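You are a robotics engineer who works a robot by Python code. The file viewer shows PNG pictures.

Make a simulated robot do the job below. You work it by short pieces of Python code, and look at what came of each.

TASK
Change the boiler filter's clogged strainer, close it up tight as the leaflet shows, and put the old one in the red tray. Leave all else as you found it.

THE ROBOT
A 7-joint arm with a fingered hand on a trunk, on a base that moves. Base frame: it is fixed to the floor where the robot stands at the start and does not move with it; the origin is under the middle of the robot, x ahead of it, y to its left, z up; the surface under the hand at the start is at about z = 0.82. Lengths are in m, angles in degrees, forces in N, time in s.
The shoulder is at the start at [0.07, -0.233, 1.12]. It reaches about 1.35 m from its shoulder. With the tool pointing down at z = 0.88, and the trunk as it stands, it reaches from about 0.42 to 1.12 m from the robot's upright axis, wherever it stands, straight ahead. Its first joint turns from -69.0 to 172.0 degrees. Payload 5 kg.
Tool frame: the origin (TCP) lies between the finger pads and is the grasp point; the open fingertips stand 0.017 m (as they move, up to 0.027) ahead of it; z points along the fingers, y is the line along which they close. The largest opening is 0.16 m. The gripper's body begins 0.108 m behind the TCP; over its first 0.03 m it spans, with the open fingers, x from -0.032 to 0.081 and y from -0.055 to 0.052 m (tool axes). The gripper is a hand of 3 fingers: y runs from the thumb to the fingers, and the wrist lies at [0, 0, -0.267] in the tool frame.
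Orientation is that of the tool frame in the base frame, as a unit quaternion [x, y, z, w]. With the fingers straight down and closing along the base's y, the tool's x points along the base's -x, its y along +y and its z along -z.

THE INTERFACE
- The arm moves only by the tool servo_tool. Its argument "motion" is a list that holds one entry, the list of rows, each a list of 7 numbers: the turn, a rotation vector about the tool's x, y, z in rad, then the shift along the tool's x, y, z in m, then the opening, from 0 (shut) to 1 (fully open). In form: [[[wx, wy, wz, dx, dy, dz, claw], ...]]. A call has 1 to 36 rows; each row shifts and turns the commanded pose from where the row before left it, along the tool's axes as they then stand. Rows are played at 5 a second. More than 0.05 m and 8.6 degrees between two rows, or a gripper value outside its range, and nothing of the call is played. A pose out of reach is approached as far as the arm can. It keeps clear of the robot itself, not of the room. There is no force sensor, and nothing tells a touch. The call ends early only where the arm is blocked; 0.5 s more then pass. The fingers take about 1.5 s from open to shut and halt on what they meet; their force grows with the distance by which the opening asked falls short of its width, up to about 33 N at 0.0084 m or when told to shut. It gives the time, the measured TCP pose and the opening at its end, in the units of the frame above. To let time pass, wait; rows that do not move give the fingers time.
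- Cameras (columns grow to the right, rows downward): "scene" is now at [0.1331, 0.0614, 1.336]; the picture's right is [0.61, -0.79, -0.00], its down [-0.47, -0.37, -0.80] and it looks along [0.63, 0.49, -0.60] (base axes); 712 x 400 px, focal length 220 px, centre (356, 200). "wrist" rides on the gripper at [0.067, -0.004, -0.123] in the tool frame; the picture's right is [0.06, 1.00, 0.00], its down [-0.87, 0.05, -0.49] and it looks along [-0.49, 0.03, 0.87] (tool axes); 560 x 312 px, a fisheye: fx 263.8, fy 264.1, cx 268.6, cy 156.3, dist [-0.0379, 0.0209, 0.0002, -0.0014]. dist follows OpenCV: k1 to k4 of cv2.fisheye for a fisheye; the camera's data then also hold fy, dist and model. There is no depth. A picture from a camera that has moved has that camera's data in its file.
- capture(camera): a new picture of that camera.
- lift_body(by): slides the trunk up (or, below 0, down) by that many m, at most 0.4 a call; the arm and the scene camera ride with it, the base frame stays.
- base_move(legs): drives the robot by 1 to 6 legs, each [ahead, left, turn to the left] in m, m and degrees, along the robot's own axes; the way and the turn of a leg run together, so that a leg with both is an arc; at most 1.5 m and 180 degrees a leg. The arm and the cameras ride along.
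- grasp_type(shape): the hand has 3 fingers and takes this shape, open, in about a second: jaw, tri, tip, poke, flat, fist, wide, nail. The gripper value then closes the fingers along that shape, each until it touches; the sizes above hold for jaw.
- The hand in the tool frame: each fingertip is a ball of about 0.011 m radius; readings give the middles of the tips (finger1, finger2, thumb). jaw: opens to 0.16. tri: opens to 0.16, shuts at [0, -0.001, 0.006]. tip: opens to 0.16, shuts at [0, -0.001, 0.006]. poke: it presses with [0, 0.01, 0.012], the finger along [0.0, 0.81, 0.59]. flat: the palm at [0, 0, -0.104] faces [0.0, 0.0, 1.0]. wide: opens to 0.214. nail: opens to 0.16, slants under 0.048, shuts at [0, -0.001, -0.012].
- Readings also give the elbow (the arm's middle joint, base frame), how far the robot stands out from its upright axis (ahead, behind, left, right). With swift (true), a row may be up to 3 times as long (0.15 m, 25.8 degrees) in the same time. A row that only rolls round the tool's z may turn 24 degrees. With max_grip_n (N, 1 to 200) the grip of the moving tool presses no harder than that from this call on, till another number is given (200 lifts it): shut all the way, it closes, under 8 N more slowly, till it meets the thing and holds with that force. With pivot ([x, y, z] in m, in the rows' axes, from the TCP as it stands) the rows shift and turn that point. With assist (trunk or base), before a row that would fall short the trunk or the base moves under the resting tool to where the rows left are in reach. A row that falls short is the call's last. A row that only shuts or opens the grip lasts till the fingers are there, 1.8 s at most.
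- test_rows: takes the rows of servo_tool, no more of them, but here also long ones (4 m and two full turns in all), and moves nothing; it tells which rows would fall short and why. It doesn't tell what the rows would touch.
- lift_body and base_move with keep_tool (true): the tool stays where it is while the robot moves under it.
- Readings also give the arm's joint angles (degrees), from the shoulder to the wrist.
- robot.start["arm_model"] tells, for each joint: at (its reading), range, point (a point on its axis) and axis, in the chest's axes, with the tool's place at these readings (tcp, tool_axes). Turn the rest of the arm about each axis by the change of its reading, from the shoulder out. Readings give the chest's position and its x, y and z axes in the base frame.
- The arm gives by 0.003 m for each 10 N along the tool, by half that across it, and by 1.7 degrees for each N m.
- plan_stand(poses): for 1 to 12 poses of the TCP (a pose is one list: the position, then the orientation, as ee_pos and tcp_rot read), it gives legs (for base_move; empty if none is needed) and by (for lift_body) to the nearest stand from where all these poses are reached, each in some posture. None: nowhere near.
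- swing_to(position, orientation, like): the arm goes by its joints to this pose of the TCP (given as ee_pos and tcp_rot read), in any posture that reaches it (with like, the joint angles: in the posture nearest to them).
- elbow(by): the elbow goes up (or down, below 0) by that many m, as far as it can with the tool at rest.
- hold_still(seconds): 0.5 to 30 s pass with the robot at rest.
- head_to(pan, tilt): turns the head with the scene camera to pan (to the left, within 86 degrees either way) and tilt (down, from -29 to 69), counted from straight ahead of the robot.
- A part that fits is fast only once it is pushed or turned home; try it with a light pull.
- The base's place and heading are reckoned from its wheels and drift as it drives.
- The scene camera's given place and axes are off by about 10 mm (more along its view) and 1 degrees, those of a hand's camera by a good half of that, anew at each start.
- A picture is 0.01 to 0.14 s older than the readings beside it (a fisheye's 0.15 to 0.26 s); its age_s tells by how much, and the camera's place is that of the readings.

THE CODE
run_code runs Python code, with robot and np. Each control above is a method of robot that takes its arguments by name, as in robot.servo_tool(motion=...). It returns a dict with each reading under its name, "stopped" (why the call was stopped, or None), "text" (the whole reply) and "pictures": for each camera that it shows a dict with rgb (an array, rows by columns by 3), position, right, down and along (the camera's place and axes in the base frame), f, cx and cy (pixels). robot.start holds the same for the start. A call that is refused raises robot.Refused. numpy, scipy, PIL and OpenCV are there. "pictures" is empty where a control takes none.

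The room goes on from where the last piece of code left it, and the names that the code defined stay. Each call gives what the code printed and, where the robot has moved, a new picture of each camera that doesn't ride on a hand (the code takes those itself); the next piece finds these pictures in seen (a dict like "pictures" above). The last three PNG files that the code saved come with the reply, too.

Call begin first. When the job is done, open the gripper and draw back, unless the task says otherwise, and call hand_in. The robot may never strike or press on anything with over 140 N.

Request:
begin()

```text
The code runs in /workdir/runs/start0.
time_s: 0.0
ee_pos: [0.4079, 0.4226, 1.0838]
tcp_rot: [0.0, 1.0, 0.0, -0.001]
finger_gap: 0.1599
shape: jaw
fingertips: [[0.0147, 0.0894, 0.0071], [-0.0157, 0.0897, 0.0066], [0.0004, -0.0918, 0.0053]]
joint angles: [128.5, -19.7, -81.8, 89.5, -83.7, 35.8, 113.9]
elbow: [0.4722, -0.0083, 1.4443]
trunk travel left (down, up): [-0.51, 0.43]
robot x, y, heading: [0.0004, 0.0009, -0.0]
stands out: [0.574, 0.28, 0.526, 0.321]
chest position: [0.0041, 0.0013, 1.1188]
chest axes: [[1.0, 0.0, -0.0034], [0.0, 1.0, -0.0005], [0.0034, 0.0005, 1.0]]
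head pan, tilt: [37.7, 36.6]
at 0 s; pictures: scene
```

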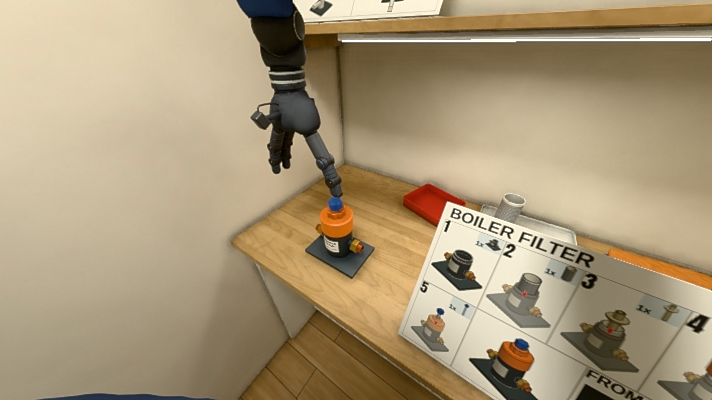

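```python
import numpy as np, cv2
from PIL import Image
print({k:v for k,v in robot.start.items() if k not in('pictures',)})
def save(p,name,scale=2,crop=None):
    a=p['rgb'] if isinstance(p,dict) else p
    if crop: a=a[crop[1]:crop[3],crop[0]:crop[2]]
    a=cv2.resize(np.ascontiguousarray(a),None,fx=scale,fy=scale,interpolation=cv2.INTER_CUBIC)
    Image.fromarray(a).save(name)
save(robot.start['pictures']['scene'],'a.png')
r=robot.head_to(pan=0,tilt=35)
p=robot.capture(camera='scene')['pictures']['scene'];save(p,'b.png')
print({k:v for k,v in p.items() if k!='rgb'})
p=robot.capture(camera='wrist')['pictures']['wrist'];save(p,'c.png')
print({k:v for k,v in p.items() if k!='rgb'})
```

```text
{'stopped': None, 'text': 'time_s: 0.0\nee_pos: [0.4079, 0.4226, 1.0838]\ntcp_rot: [0.0, 1.0, 0.0, -0.001]\nfinger_gap: 0.1599\nshape: jaw\nfingertips: [[0.0147, 0.0894, 0.0071], [-0.0157, 0.0897, 0.0066], [0.0004, -0.0918, 0.0053]]\njoint angles: [128.5, -19.7, -81.8, 89.5, -83.7, 35.8, 113.9]\nelbow: [0.4722, -0.0083, 1.4443]\ntrunk travel left (down, up): [-0.51, 0.43]\nrobot x, y, heading: [0.0004, 0.0009, -0.0]\nstands out: [0.574, 0.28, 0.526, 0.321]\nchest position: [0.0041, 0.0013, 1.1188]\nchest axes: [[1.0, 0.0, -0.0034], [0.0, 1.0, -0.0005], [0.0034, 0.0005, 1.0]]\nhead pan, tilt: [37.7, 36.6]', 'time_s': 0.0, 'ee_pos': [0.4079, 0.4226, 1.0838], 'tcp_rot': [0.0, 1.0, 0.0, -0.001], 'finger_gap': 0.1599, 'shape': 'jaw', 'fingertips': [[0.0147, 0.0894, 0.0071], [-0.0157, 0.0897, 0.0066], [0.0004, -0.0918, 0.0053]], 'joint angles': [128.5, -19.7, -81.8, 89.5, -83.7, 35.8, 113.9], 'elbow': [0.4722, -0.0083, 1.4443], 'trunk travel left (down, up)': [-0.51, 0.43], 'robot x, y, heading': [0.0004, 0.0009, -0.0], 'stands out': [0.574, 0.28, 0.526, 0.321], 'chest position': [0.0041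, 0.0013, 1.1188], 'chest axes': [[1.0, 0.0, -0.0034], [0.0, 1.0, -0.0005], [0.0034, 0.0005, 1.0]], 'head pan, tilt': [37.7, 36.6], 'arm_model': {'at': [128.47, -19.72, -81.76, 89.45, -83.69, 35.78, 113.89], 'range': [[-66.0, 170.0], [-23.0, 147.0], [-147.0, 147.0], [2.0, 144.0], [-84.0, 84.0], [-115.0, 115.0], [-172.0, 172.0]], 'point': [[0.0662, -0.1458, 0.0007], [0.0662, -0.2338, 0.0006], [0.19, -0.177, 0.0998], [0.4658, -0.0094, 0.3274], [0.348, 0.3996, 0.3112], [0.3988, 0.4219, 0.2351], [0.3992, 0.4219, 0.1801]], 'axis': [[0.0, -1.0, -0.0005], [0.6247, 0.0004, -0.7808], [0.7351, 0.3371, 0.5883], [-0.5805, -0.1354, 0.8029], [0.7384, 0.3282, 0.5892], [-0.405, 0.9143, -0.0018], [0.0058, 0.0006, -1.0]], 'slides': [False, False, False, False, False, False, False], 'tcp': [0.4004, 0.4221, -0.0317], 'tool_axes': [[-1.0, 0.0, -0.0058], [0.0, 1.0, 0.0006], [0.0058, 0.0006, -1.0]]}}
{'position': array([1.5500e-01, 6.0000e-04, 1.3388e+00]), 'right': array([-7.e-04, -1.e+00,  5.e-04]), 'down': array([-0.5766,  0.    , -0.817 ]), 'along': array([ 0.817 , -0.0009, -0.5766]), 'f': 220.4, 'cx': 356.0, 'cy': 200.0, 'age_s': 0.032}
{'position': array([0.3422, 0.4171, 1.208 ]), 'right': array([-6.260e-02,  9.981e-01,  2.000e-04]), 'down': array([0.8696, 0.0545, 0.4908]), 'along': array([ 0.4898,  0.031 , -0.8712]), 'f': 263.8, 'cx': 268.6, 'cy': 156.3, 'fy': 264.1, 'dist': array([-0.0379,  0.0209,  0.0002, -0.0014]), 'model': 'fisheye', 'age_s': 0.239}
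at 1 s; pictures: scene, a.png, b.png, c.png
```

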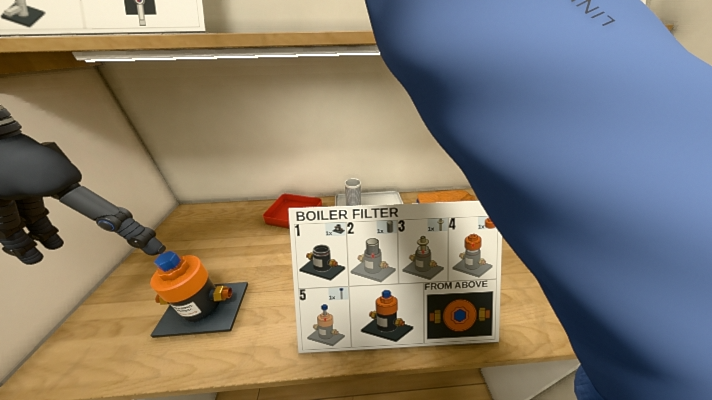

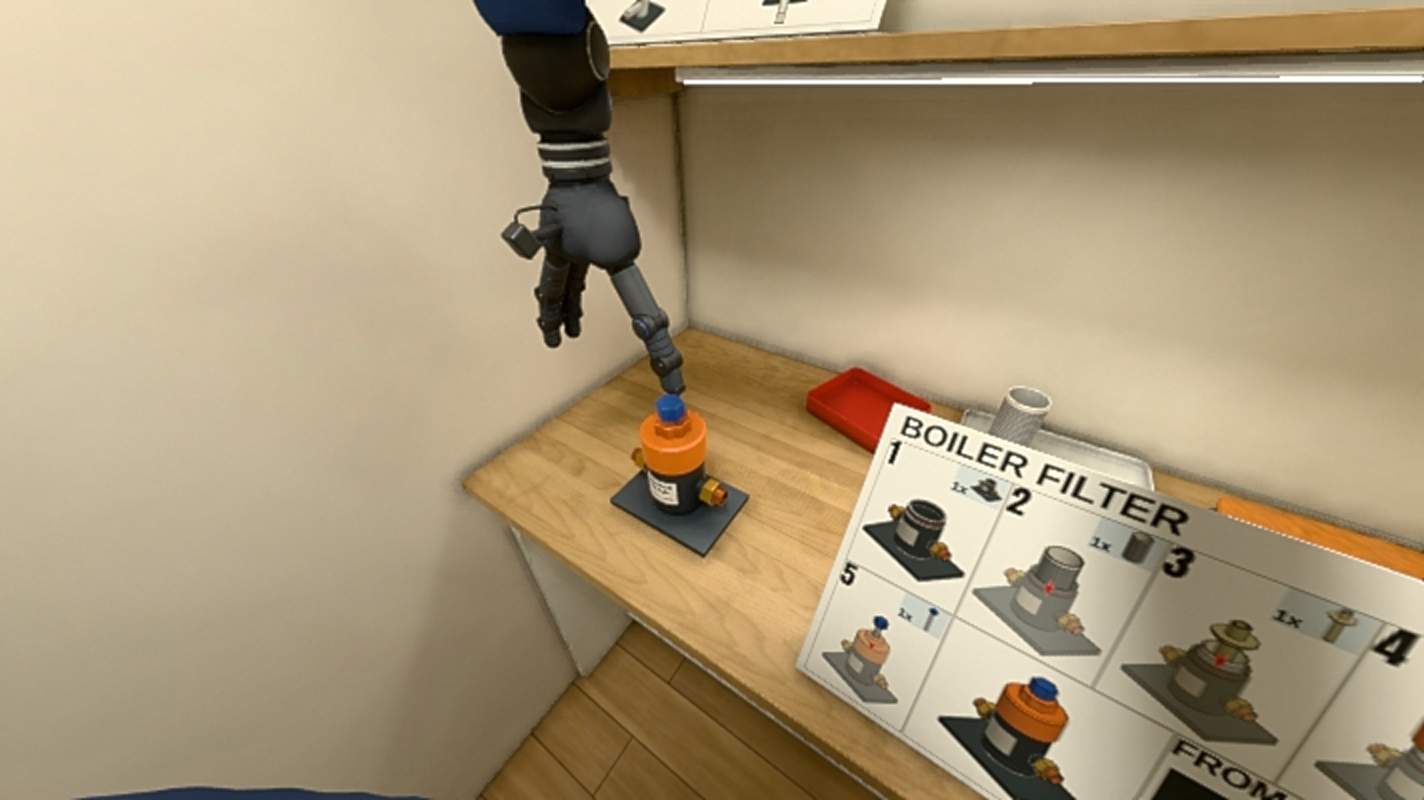

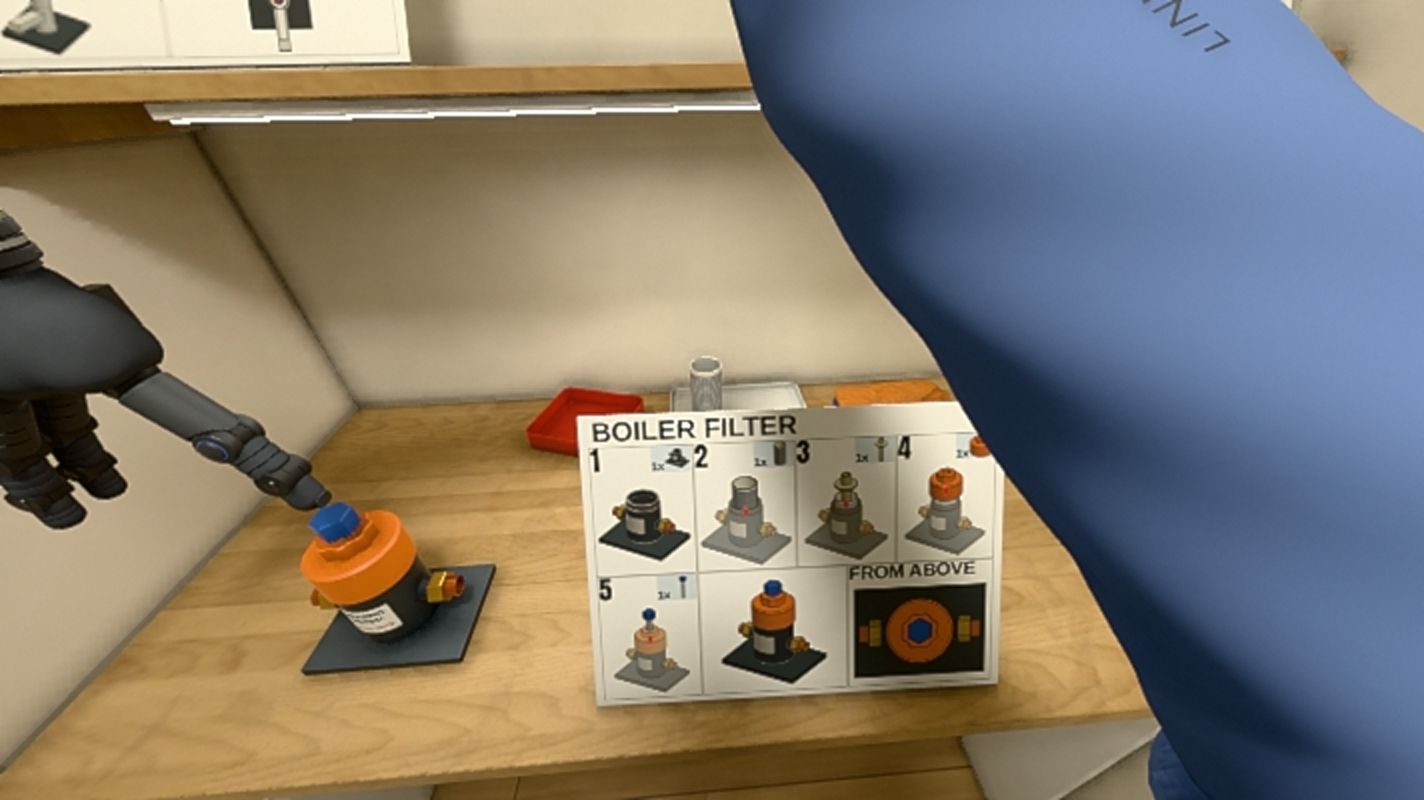

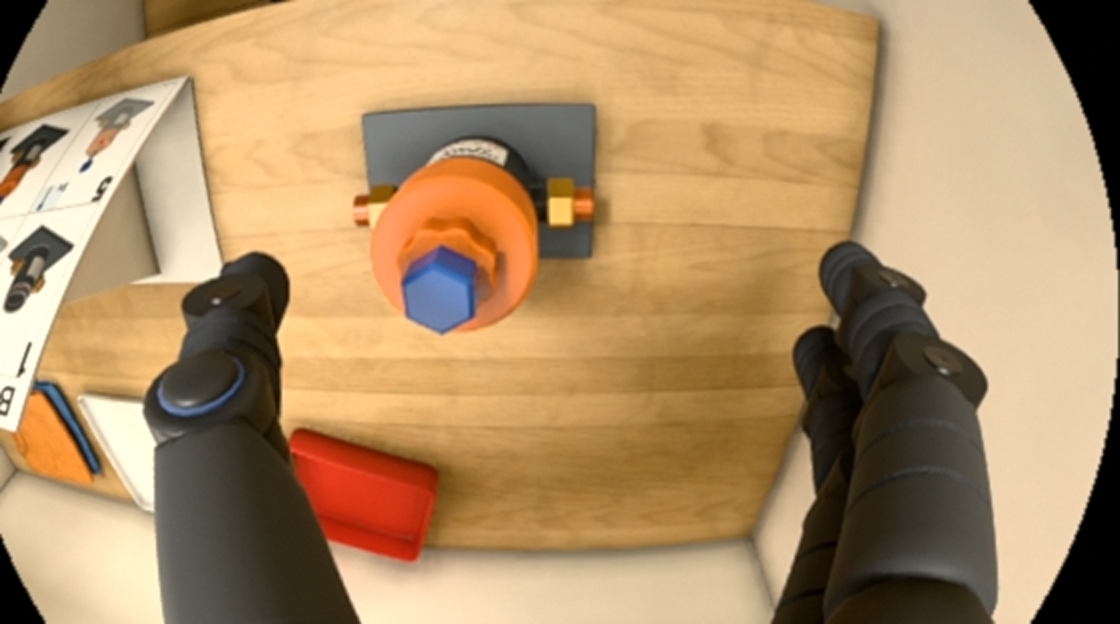

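```python
r=robot.head_to(pan=-5,tilt=45)
p=robot.capture(camera='scene')['pictures']['scene'];save(p,'a.png',5,(250,120,510,330))
r=robot.head_to(pan=25,tilt=-5)
p=robot.capture(camera='scene')['pictures']['scene'];save(p,'b.png')
r=robot.head_to(pan=38,tilt=50)
p=robot.capture(camera='scene')['pictures']['scene'];save(p,'c.png',6,(280,110,420,250))
```

```text
at 6 s; pictures: scene, a.png, b.png, c.png
```

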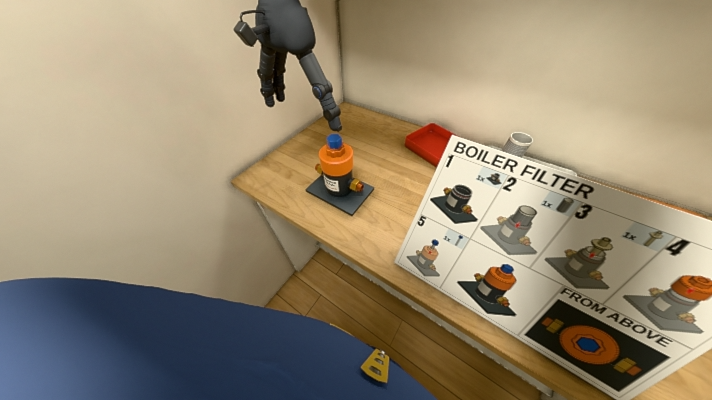

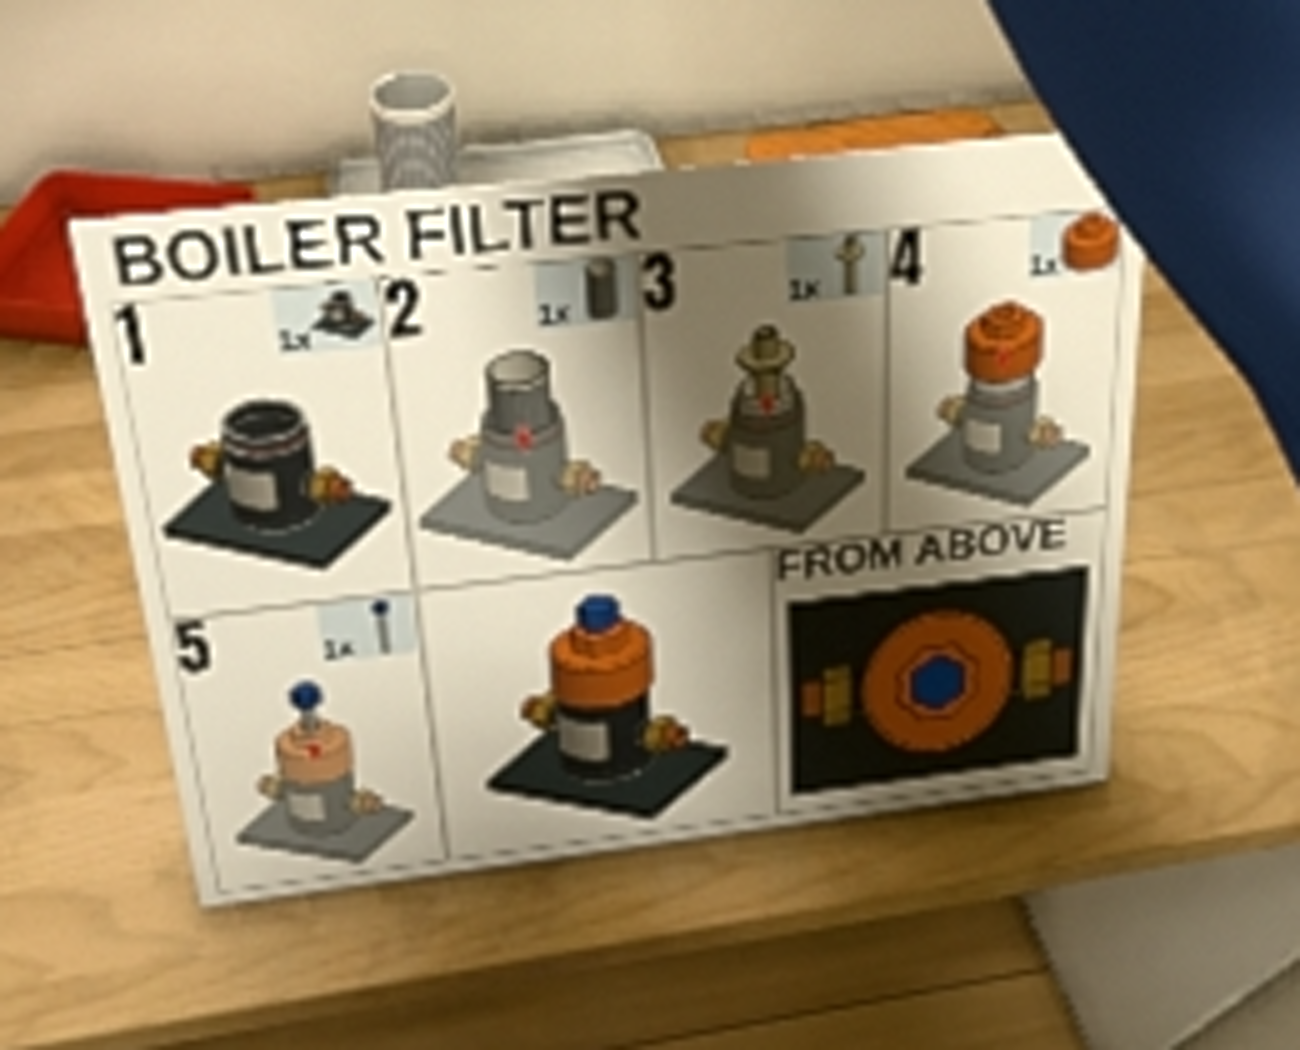

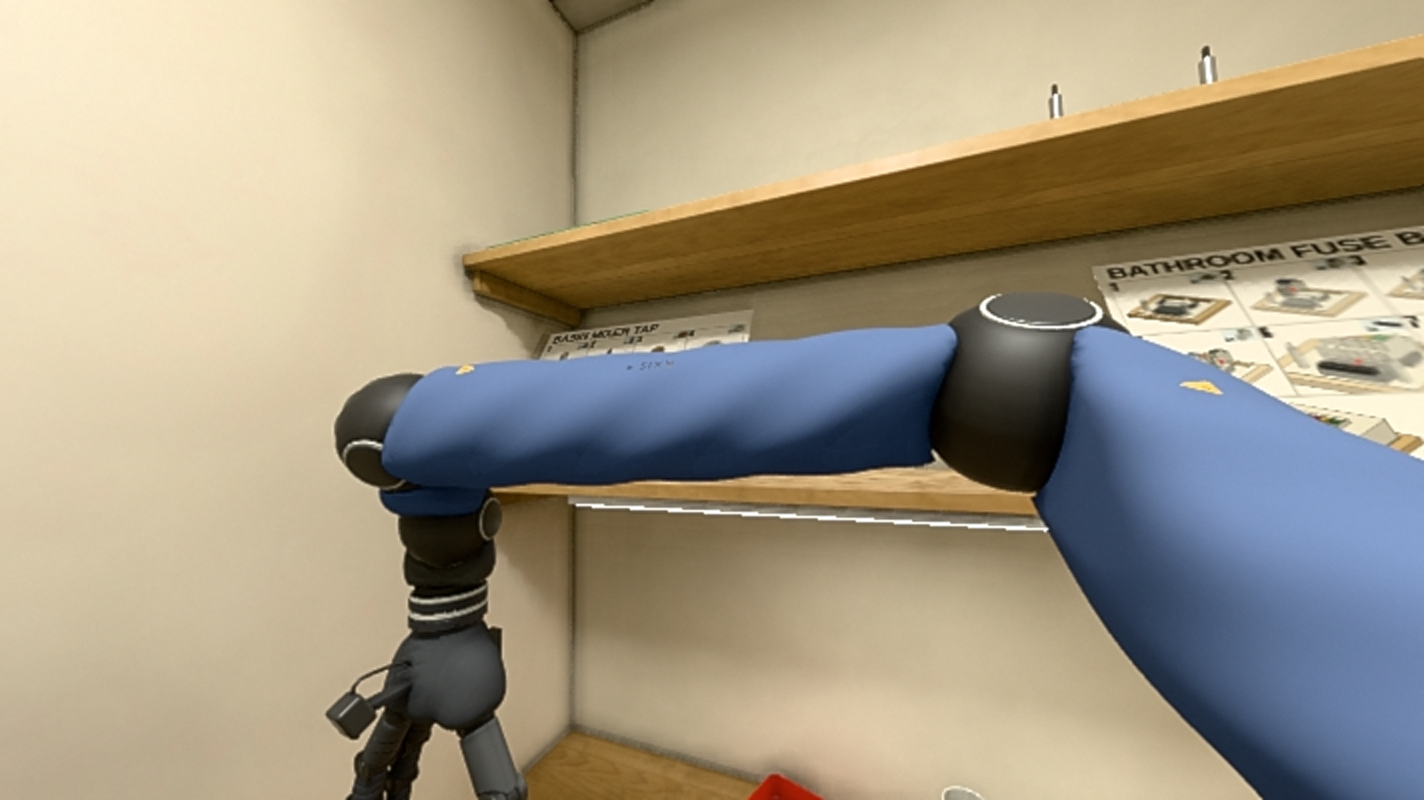

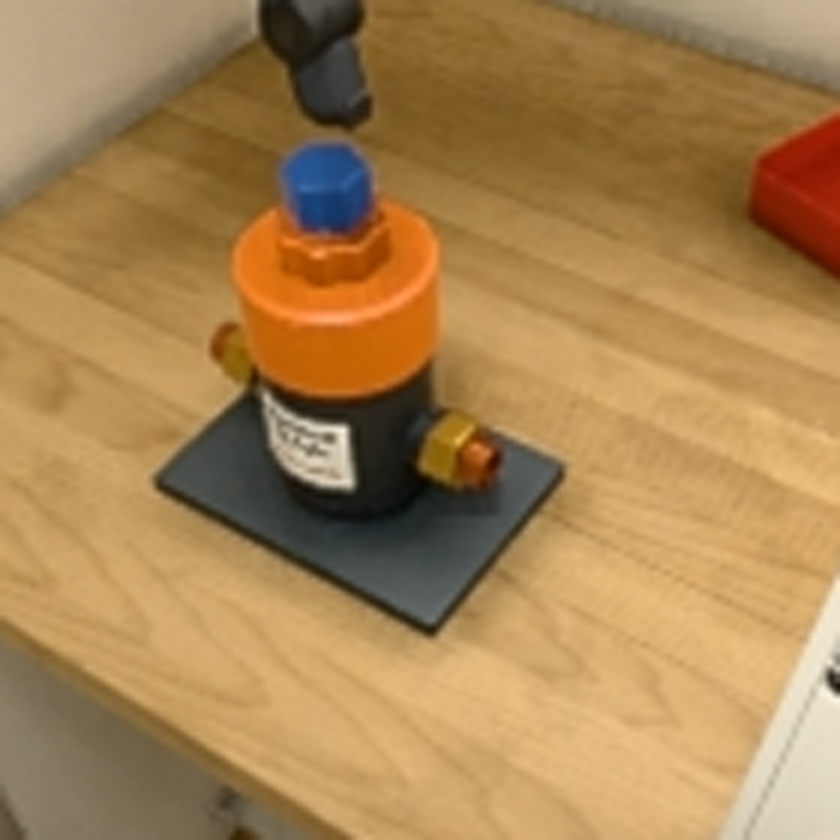

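```python
from scipy.spatial.transform import Rotation as Rot
def ray(p,u,v):
    if p.get('model')=='fisheye':
        K=np.array([[p['f'],0,p['cx']],[0,p['fy'],p['cy']],[0,0,1.]])
        xd=(u-p['cx'])/p['f'];yd=(v-p['cy'])/p['fy'];td=np.hypot(xd,yd);t=td;k=p['dist']
        for i in range(20): t=td/(1+k[0]*t**2+k[1]*t**4+k[2]*t**6+k[3]*t**8)
        s=np.sin(t)/max(td,1e-9);d=np.array([xd*s,yd*s,np.cos(t)])
    else:
        d=np.array([(u-p['cx'])/p['f'],(v-p['cy'])/p['f'],1.])
    w=d[0]*np.array(p['right'])+d[1]*np.array(p['down'])+d[2]*np.array(p['along'])
    return np.array(p['position']),w/np.linalg.norm(w)
def proj(p,X):
    X=np.atleast_2d(X)-np.array(p['position'])
    x=X@np.array(p['right']);y=X@np.array(p['down']);z=X@np.array(p['along'])
    if p.get('model')=='fisheye':
        r=np.hypot(x,y);t=np.arctan2(r,z);k=p['dist'];td=t*(1+k[0]*t**2+k[1]*t**4+k[2]*t**6+k[3]*t**8)
        s=td/np.maximum(r,1e-9)
        return np.c_[p['cx']+p['f']*x*s,p['cy']+p['fy']*y*s]
    return np.c_[p['cx']+p['f']*x/z,p['cy']+p['f']*y/z]
def onz(p,u,v,z):
    o,d=ray(p,u,v);return o+d*(z-o[2])/d[2]
def tri(obs):
    A=np.zeros((3,3));b=np.zeros(3)
    for p,u,v in obs:
        o,d=ray(p,u,v);M=np.eye(3)-np.outer(d,d);A+=M;b+=M@o
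    X=np.linalg.solve(A,b)
    return X,[np.round(proj(p,X)[0]-[u,v],1) for p,u,v in obs]
np.set_printoptions(precision=4,suppress=True,linewidth=150)
def cap(c): return robot.capture(camera=c)['pictures'][c]
S0=robot.start['pictures']['scene']
W0=cap('wrist')
robot.head_to(pan=0,tilt=35);S1=cap('scene')
print('blue top',tri([(S0,335.5,201.5),(W0,219,145),(S1,167,260)]))
print('plate corners',tri([(S0,352.5,276),(W0,181,57.5),(S1,231,330)]),tri([(S0,305.5,249.5),(W0,297.5,52),(S1,151.5,335.5)]))
print('table corner',tri([(S0,231.5,242),(W0,439,9)]),tri([(S0,345,164),(W0,376,269),(S1,179,203)]))
for n,(u,v) in dict(leafL=(298.5,353),leafR=(499,342),tabfront=(350,378),back=(230,202),redFL=(264,224),redBL=(283,203),white=(335,194),white2=(400,192)).items(): print(n,onz(S1,u,v,0.82))
print('leaf top L',tri([(S0,447,202),(S1,289,208),(W0,8,215)]))
print('strainer top',tri([(S0,514,199),(S1,353,182)]))
print('shelf light L',tri([(S0,338,37),(S1,74,54)]))
```

```text
blue top (array([0.4523, 0.3782, 0.9913]), [array([-0.9,  1.9]), array([ 0.3, -2.4]), array([ 0.8, -3.9])])
plate corners (array([0.3995, 0.2848, 0.8129]), [array([-1.3,  2.5]), array([-0.5,  0.4]), array([ 0.1, -3.2])]) (array([0.3884, 0.4618, 0.8059]), [array([-1.5,  1.7]), array([-1.4,  1.7]), array([-0.1, -2. ])])
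table corner (array([0.2704, 0.6993, 0.7943]), [array([-3.1, -0.9]), array([-4.5,  2.1])]) (array([0.9442, 0.7733, 0.7747]), [array([-1.1, -0. ]), array([-0.5, -1.5]), array([ 1.1, -1.6])])
leafL [0.3445 0.1185 0.82  ]
leafR [ 0.3648 -0.3052  0.82  ]
tabfront [0.3028 0.0116 0.82  ]
back [0.877  0.5077 0.82  ]
redFL [0.7437 0.3254 0.82  ]
redBL [0.8701 0.2923 0.82  ]
white [0.9352 0.089  0.82  ]
white2 [ 0.9508 -0.1898  0.82  ]
leaf top L (array([0.5047, 0.1309, 1.0791]), [array([-1., -0.]), array([ 0.8, -2.5]), array([ 0.5, -3.7])])
strainer top (array([0.8316, 0.0117, 0.9439]), [array([-0.1,  1.2]), array([-0.3, -0.9])])
shelf light L (array([0.5903, 0.4651, 1.3293]), [array([0.3, 1.9]), array([-2. , -2.4])])
at 7 s; pictures: scene
```

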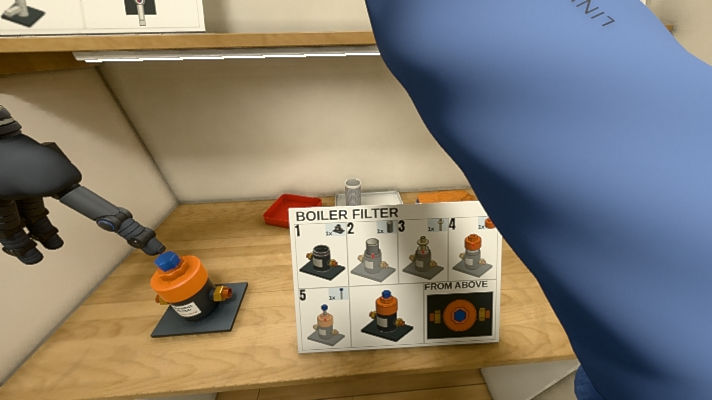

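```python
SS={}
for pan,tilt in [(25,-5),(80,40),(-60,35)]:
    robot.head_to(pan=pan,tilt=tilt);SS[pan]=cap('scene')
save(SS[80],'a.png',1.5);save(SS[-60],'b.png',1.5)
p=SS[25]
for y in(0.7,0.75):
    for uv in [(232,129),(288,16),(287,365),(245,245)]:
        o,d=ray(p,*uv);print(uv,o+d*(y-o[1])/d[1])
robot.head_to(pan=38,tilt=20);p=cap('scene');save(p,'c.png');SS[38]=p
```

```text
(232, 129) [0.6044 0.7    1.7011]
(288, 16) [0.8412 0.7    2.307 ]
(287, 365) [0.8876 0.7    0.8193]
(245, 245) [0.6699 0.7    1.3238]
(232, 129) [0.6392 0.75   1.7231]
(288, 16) [0.894  0.75   2.3752]
(287, 365) [0.944  0.75   0.7741]
(245, 245) [0.7096 0.75   1.3171]
at 15 s; pictures: scene, a.png, b.png, c.png
```

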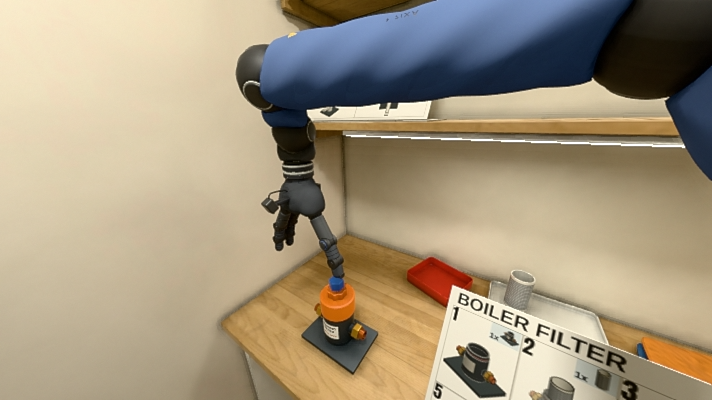

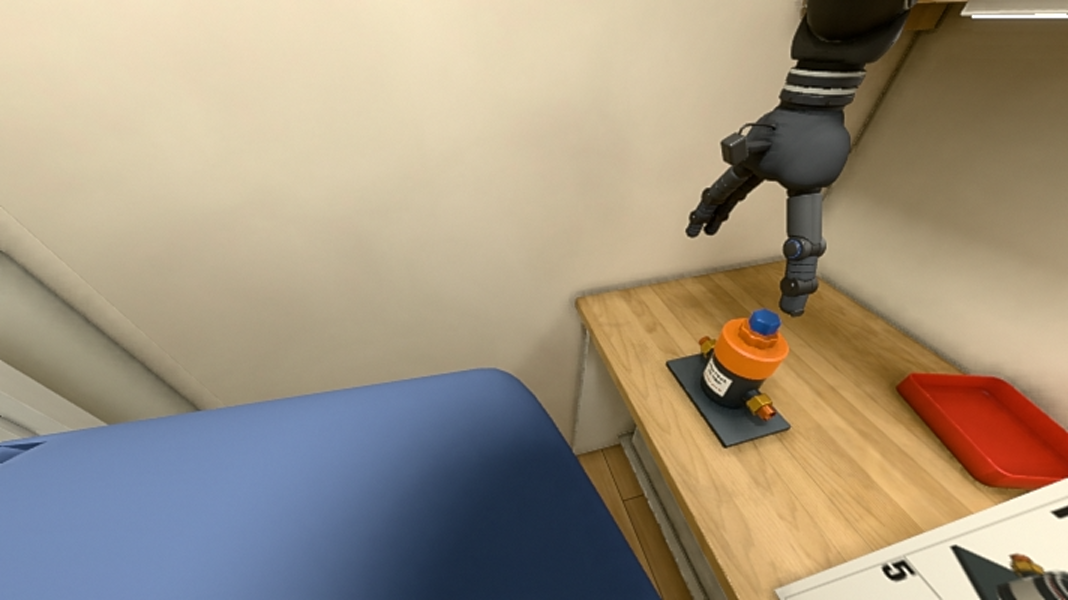

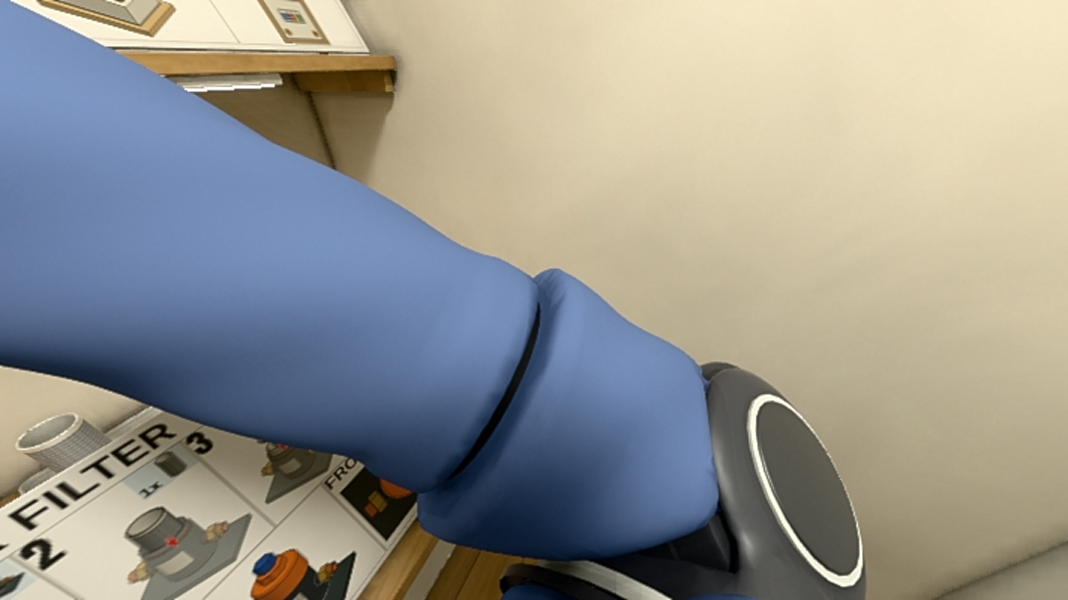

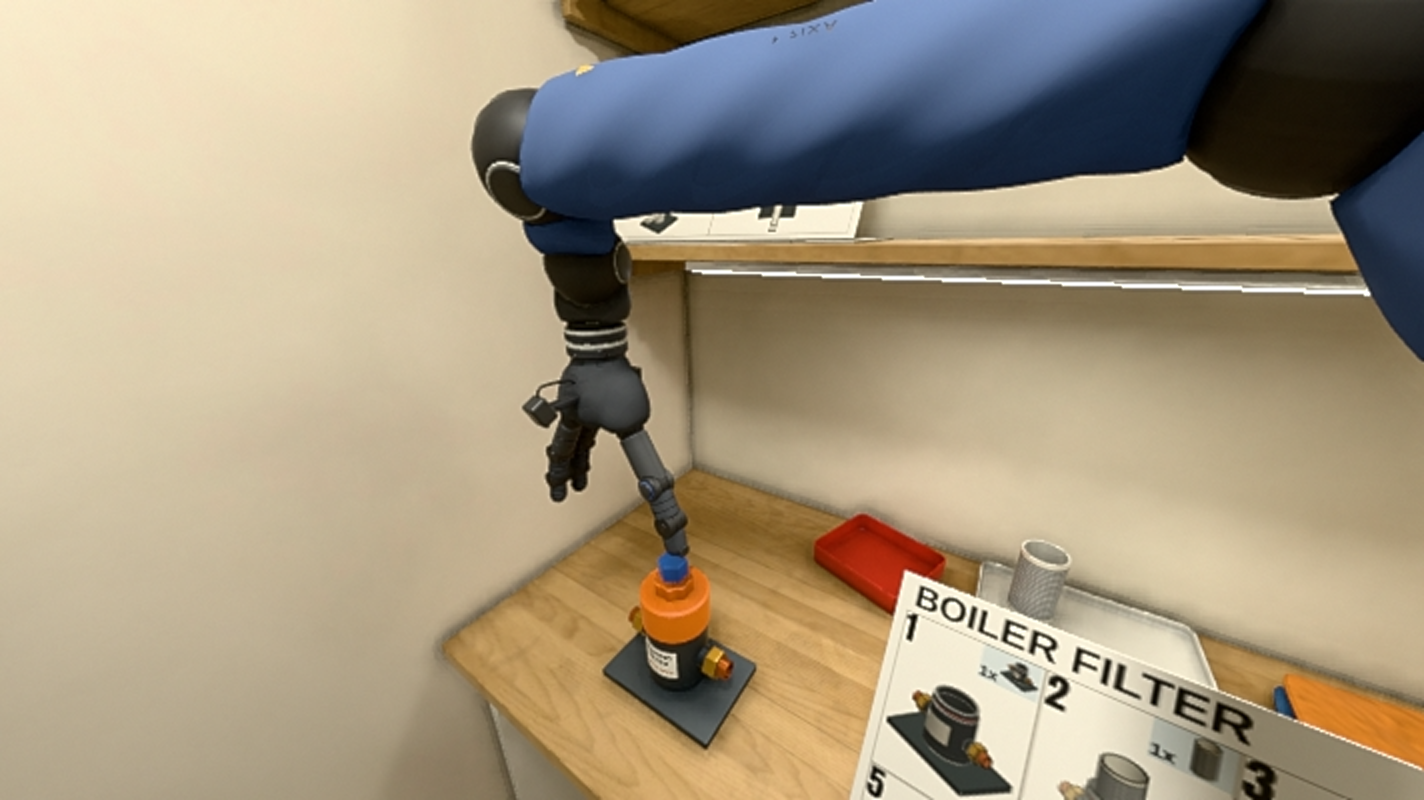

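```python
AM=robot.start['arm_model']
ST=dict(r=robot.hold_still(seconds=0.5),claw=1.0)
def pose(r=None):
    r=r or ST['r'];return np.array(r['ee_pos']),Rot.from_quat(r['tcp_rot'])
def fk(q,r=None):
    r=r or ST['r']
    C=np.array(r['chest axes']).T;c=np.array(r['chest position'])
    R=np.eye(3);t=np.zeros(3);pts=[]
    for i in range(7):
        pt=np.array(AM['point'][i]);pts.append(R@pt+t)
        Ri=Rot.from_rotvec(np.array(AM['axis'][i])/np.linalg.norm(AM['axis'][i])*np.radians(q[i]-AM['at'][i])).as_matrix()
        t=t+R@(pt-Ri@pt);R=R@Ri
    pts.append(R@np.array(AM['tcp'])+t)
    return np.array(pts)@C.T+c, C@R@np.array(AM['tool_axes']).T
def Rd(yaw=0,tilt=0,tdir=0):
    # fingers down, yaw about base z; tilt: fingers lean toward direction tdir
    R=Rot.from_euler('z',yaw,degrees=True)*Rot.from_quat([0,1,0,0])
    a=np.radians(tdir);ax=np.array([np.sin(a),-np.cos(a),0])
    return Rot.from_rotvec(ax*np.radians(tilt))*R
def mkrows(p0,R0,p1,R1,claw,step=0.03,ang=7,nmin=1):
    p1=np.array(p1,float);rv=(R0.inv()*R1).as_rotvec()
    n=int(max(nmin,np.ceil(np.linalg.norm(p1-p0)/step),np.ceil(np.degrees(np.linalg.norm(rv))/ang)))
    rows=[];R=R0
    for i in range(n):
        d=R.inv().apply((p1-p0)/n);rows.append([*map(float,rv/n),*map(float,d),float(claw)]);R=R*Rot.from_rotvec(rv/n)
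    return rows
def play(rows,**kw):
    for i in range(0,len(rows),36):
        r=robot.servo_tool(motion=[rows[i:i+36]],**kw);ST['r']=r;ST['claw']=rows[min(i+35,len(rows)-1)][6]
        if r['stopped']: print('STOPPED',r['stopped']);break
    return r
def show(r=None):
    r=r or ST['r'];p,R=pose(r)
    x=R.apply([-1,0,0]);z=R.apply([0,0,1])
    print('t',r['time_s'],'p',p,'yaw %.1f'%np.degrees(np.arctan2(x[1],x[0])),'z',z,'gap',r['finger_gap'],'q',r['joint angles'],'elb',r['elbow'])
def goto(p,R=None,claw=None,step=0.03,ang=7,quiet=False,**kw):
    p0,R0=pose();R=R0 if R is None else R;claw=ST['claw'] if claw is None else claw
    r=play(mkrows(p0,R0,p,R,claw,step,ang),**kw)
    if not quiet: show()
    return r
def test(p,R):
    p0,R0=pose();rows=mkrows(p0,R0,p,R,ST['claw'],0.1,20)
    return robot.test_rows(motion=[rows])['text']
VW=[]
def wcap():
    robot.hold_still(seconds=0.5)
    r=robot.capture(camera='wrist');p=r['pictures']['wrist']
    if 'ee_pos' in r: ST['r']={**ST['r'],**{k:v for k,v in r.items() if k!='pictures'}}
    p['ee']=pose();VW.append(p);return p
print(fk(ST['r']['joint angles']))
wcap()
print(test([0.45,0.378,1.08],Rd(0)))
r=goto([0.45,0.378,1.08],Rd(0));print(r['text']);save(wcap(),'a.png')
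print(robot.capture(camera='wrist')['text'])
```

```text
(array([[ 0.0703, -0.1445,  1.1193],
       [ 0.0703, -0.2325,  1.1193],
       [ 0.1946, -0.1757,  1.2179],
       [ 0.4715, -0.0081,  1.4442],
       [ 0.3542,  0.401 ,  1.4284],
       [ 0.4047,  0.4232,  1.352 ],
       [ 0.4048,  0.4232,  1.297 ],
       [ 0.405 ,  0.4233,  1.0852]]), array([[-1.    , -0.0001,  0.001 ],
       [-0.0001,  1.    ,  0.    ],
       [-0.001 ,  0.    , -1.    ]]))
every row is in reach
fingertips at the last pose, as now bent (base frame): [[0.433, 0.468, 1.074], [0.463, 0.468, 1.075], [0.448, 0.286, 1.076]]
t 17.9 p [0.4503 0.3789 1.0817] yaw 0.0 z [-0.002  0.    -1.   ] gap 0.16 q [134.1, -13.9, -90.7, 94.4, -72.4, 41.2, 114.7] elb [0.4556, -0.0617, 1.492]
time_s: 17.9
ee_pos: [0.4503, 0.3789, 1.0817]
tcp_rot: [0.0, 1.0, 0.0, -0.001]
finger_gap: 0.16
shape: jaw
fingertips: [[0.0151, 0.0903, 0.0062], [-0.0152, 0.0904, 0.006], [0.0004, -0.0918, 0.0053]]
joint angles: [134.1, -13.9, -90.7, 94.4, -72.4, 41.2, 114.7]
elbow: [0.4556, -0.0617, 1.492]
joints allow a turn about the tool's z of: [60.0, -80.0]
trunk travel left (down, up): [-0.51, 0.43]
robot x, y, heading: [0.0004, 0.0009, -0.0]
stands out: [0.554, 0.28, 0.481, 0.317]
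chest position: [0.0041, 0.0008, 1.1192]
chest axes: [[1.0, -0.0001, -0.0034], [0.0001, 1.0, -0.0001], [0.0034, 0.0001, 1.0]]
head pan, tilt: [37.9, 20.0]
taken
at 18 s; pictures: scene, a.png
```

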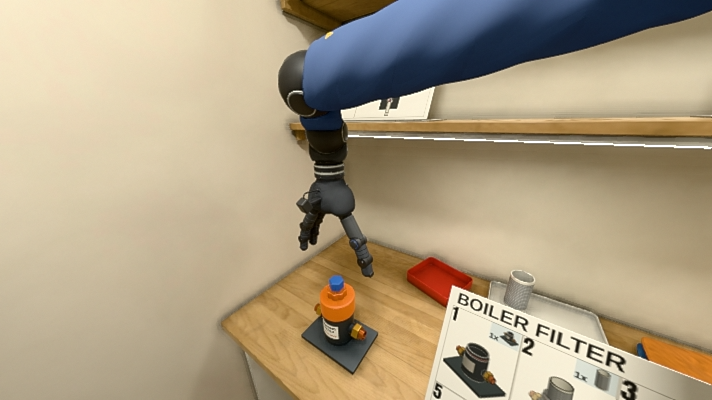

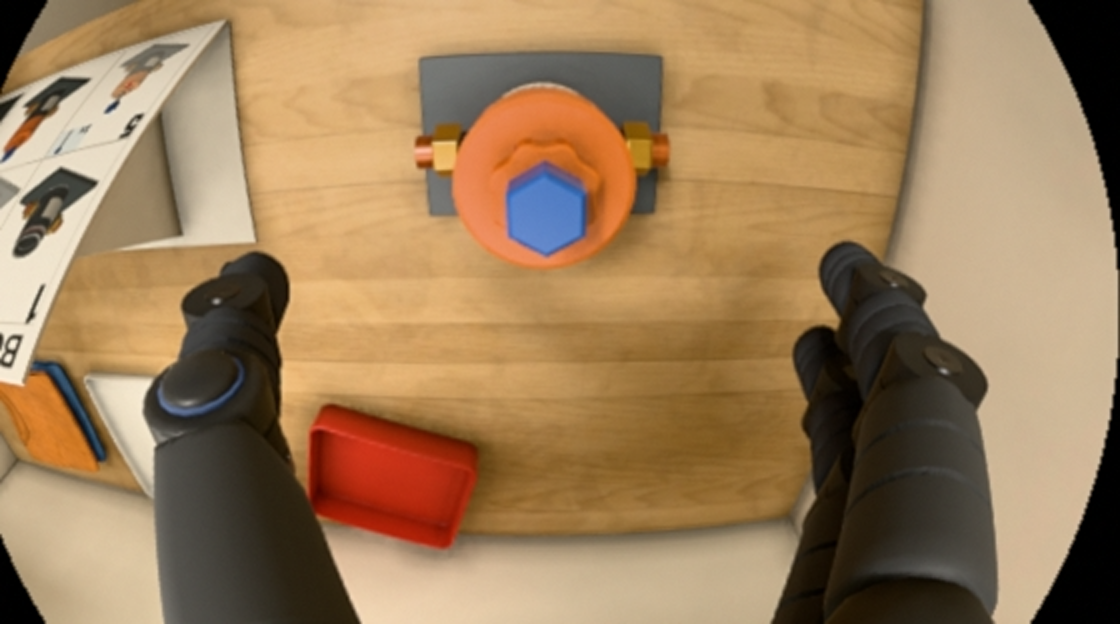

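```python
robot.head_to(pan=86,tilt=15);save(cap('scene'),'a.png',1.5)
robot.head_to(pan=-86,tilt=15);save(cap('scene'),'b.png',1.5)
robot.head_to(pan=20,tilt=69);save(cap('scene'),'c.png',1.5)
```

```text
at 25 s; pictures: scene, a.png, b.png, c.png
```

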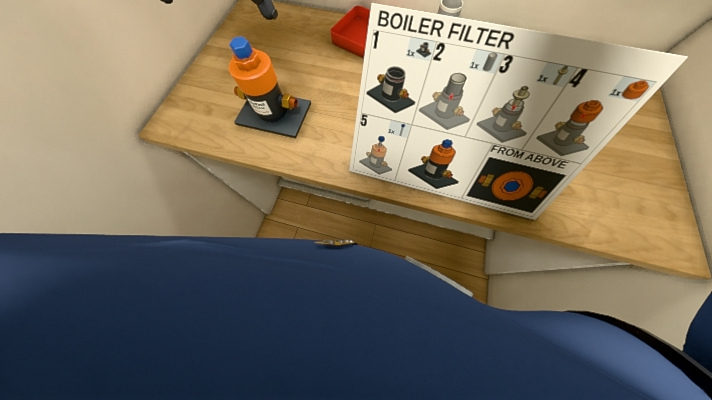

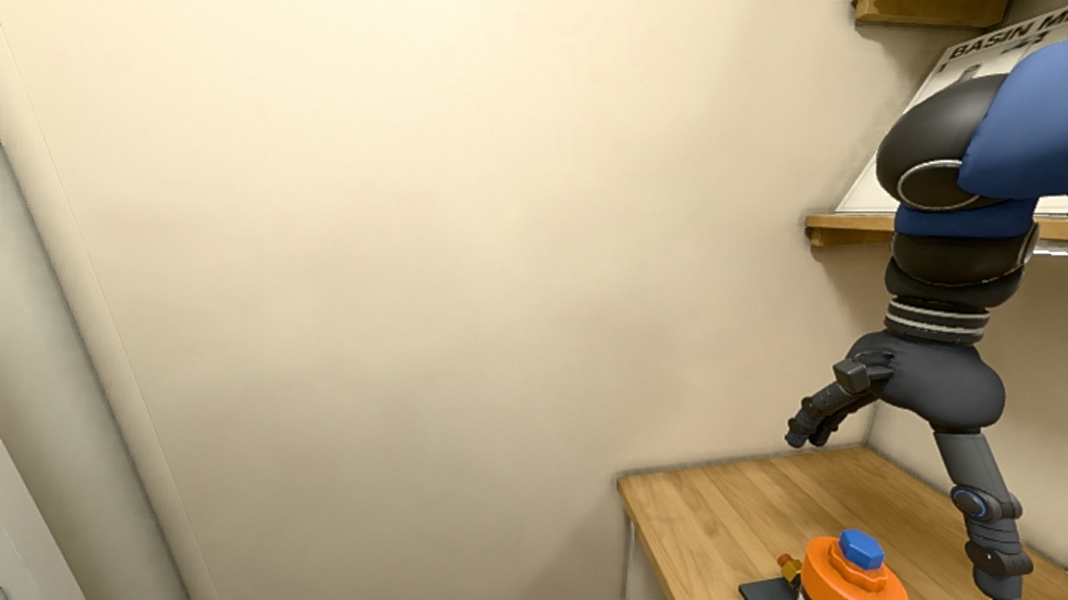

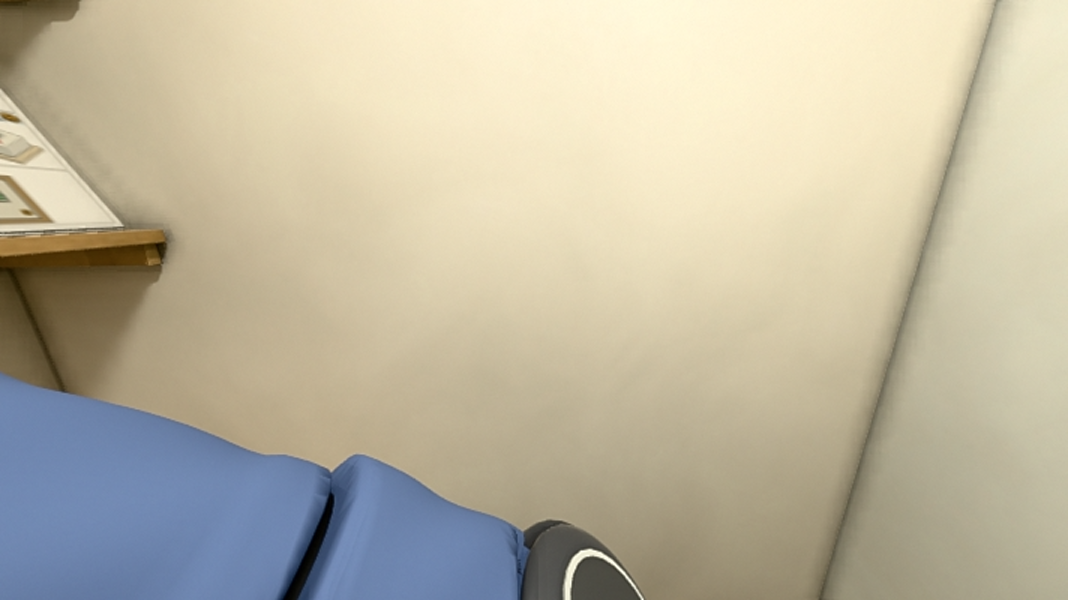

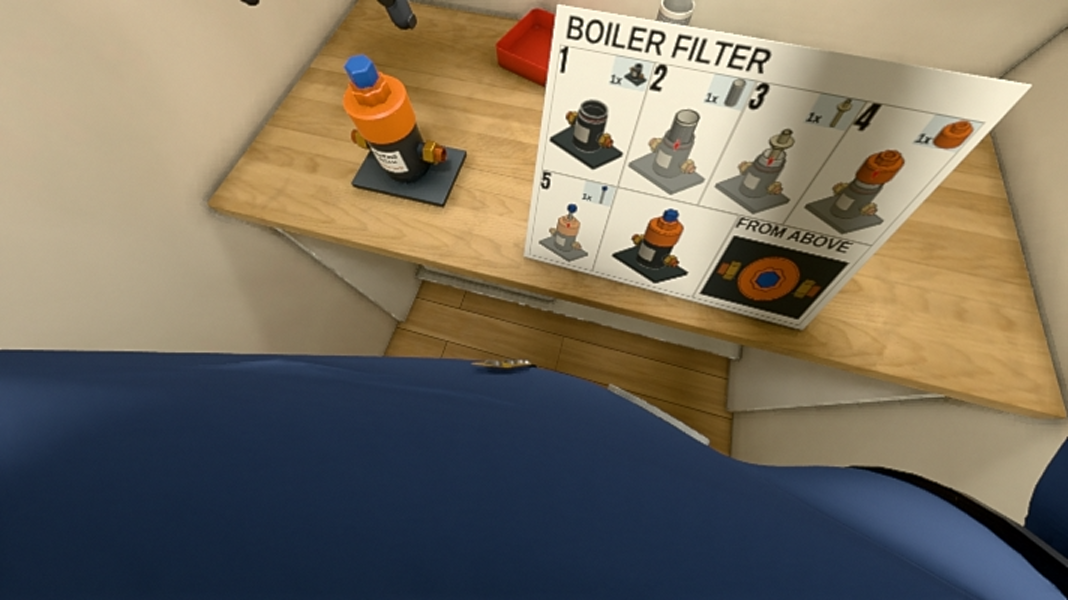

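```python
robot.head_to(pan=86,tilt=15);p=cap('scene')
for uv in[(0,95),(126,399),(0,290),(53,399)]:
    o,d=ray(p,*uv);print(uv,o+d*(0.70-o[1])/d[1])
for uv in[(537,144),(541,163),(411,318)]:
    o,d=ray(p,*uv);print(uv,o+d*(0.70-o[1])/d[1])
p=SS[-60]
robot.head_to(pan=-86,tilt=15);p=cap('scene')
for uv in[(664,0),(546,399),(110,154)]:
    o,d=ray(p,*uv);print(uv,o+d*(-0.70-o[1])/d[1])
robot.head_to(pan=30,tilt=35)
for P,R in [([0.45,0.378,0.95],Rd(0)),([0.8,0.0,0.9],Rd(0,30))]:
    print(robot.plan_stand(poses=[[*P,*R.as_quat()]])['text'])
```

```text
(0, 95) [-0.689   0.7     1.4761]
(126, 399) [-0.6672  0.7     0.5441]
(0, 290) [-0.8789  0.7     0.981 ]
(53, 399) [-0.882   0.7     0.5693]
(537, 144) [0.6097 0.7    1.3643]
(541, 163) [0.6336 0.7    1.3118]
(411, 318) [0.2884 0.7    0.8027]
(664, 0) [-0.5355 -0.7     1.6606]
(546, 399) [-0.5465 -0.7     0.5309]
(110, 154) [ 0.8095 -0.7     1.3376]
legs: []
by: 0.0
legs: []
by: 0.0
at 32 s; pictures: scene
```

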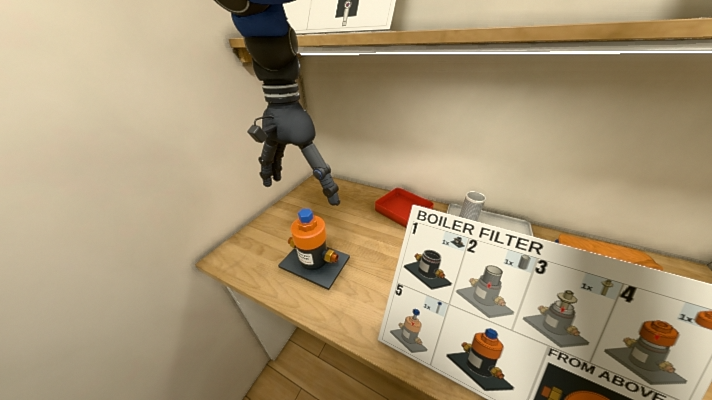

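```python
r=robot.base_move(legs=[[-0.10,0.23,0]],keep_tool=True);ST['r']=r;print(r['text'])
save(wcap(),'a.png')
```

```text
time_s: 38.1
ee_pos: [0.446, 0.3812, 1.0822]
tcp_rot: [0.0, 1.0, 0.001, -0.001]
finger_gap: 0.16
shape: jaw
fingertips: [[0.0151, 0.0903, 0.0062], [-0.0152, 0.0904, 0.006], [0.0004, -0.0918, 0.0053]]
joint angles: [132.5, 9.1, -97.4, 110.5, -73.4, 38.9, 104.5]
elbow: [0.3848, -0.0514, 1.4968]
trunk travel left (down, up): [-0.509, 0.431]
robot x, y, heading: [-0.102, 0.2358, -0.2]
stands out: [0.61, 0.28, 0.28, 0.365]
chest position: [-0.0995, 0.2323, 1.1202]
chest axes: [[1.0, 0.0009, -0.0039], [-0.0009, 1.0, 0.0018], [0.0039, -0.0018, 1.0]]
head pan, tilt: [30.0, 34.9]
at 39 s; pictures: scene, a.png
```

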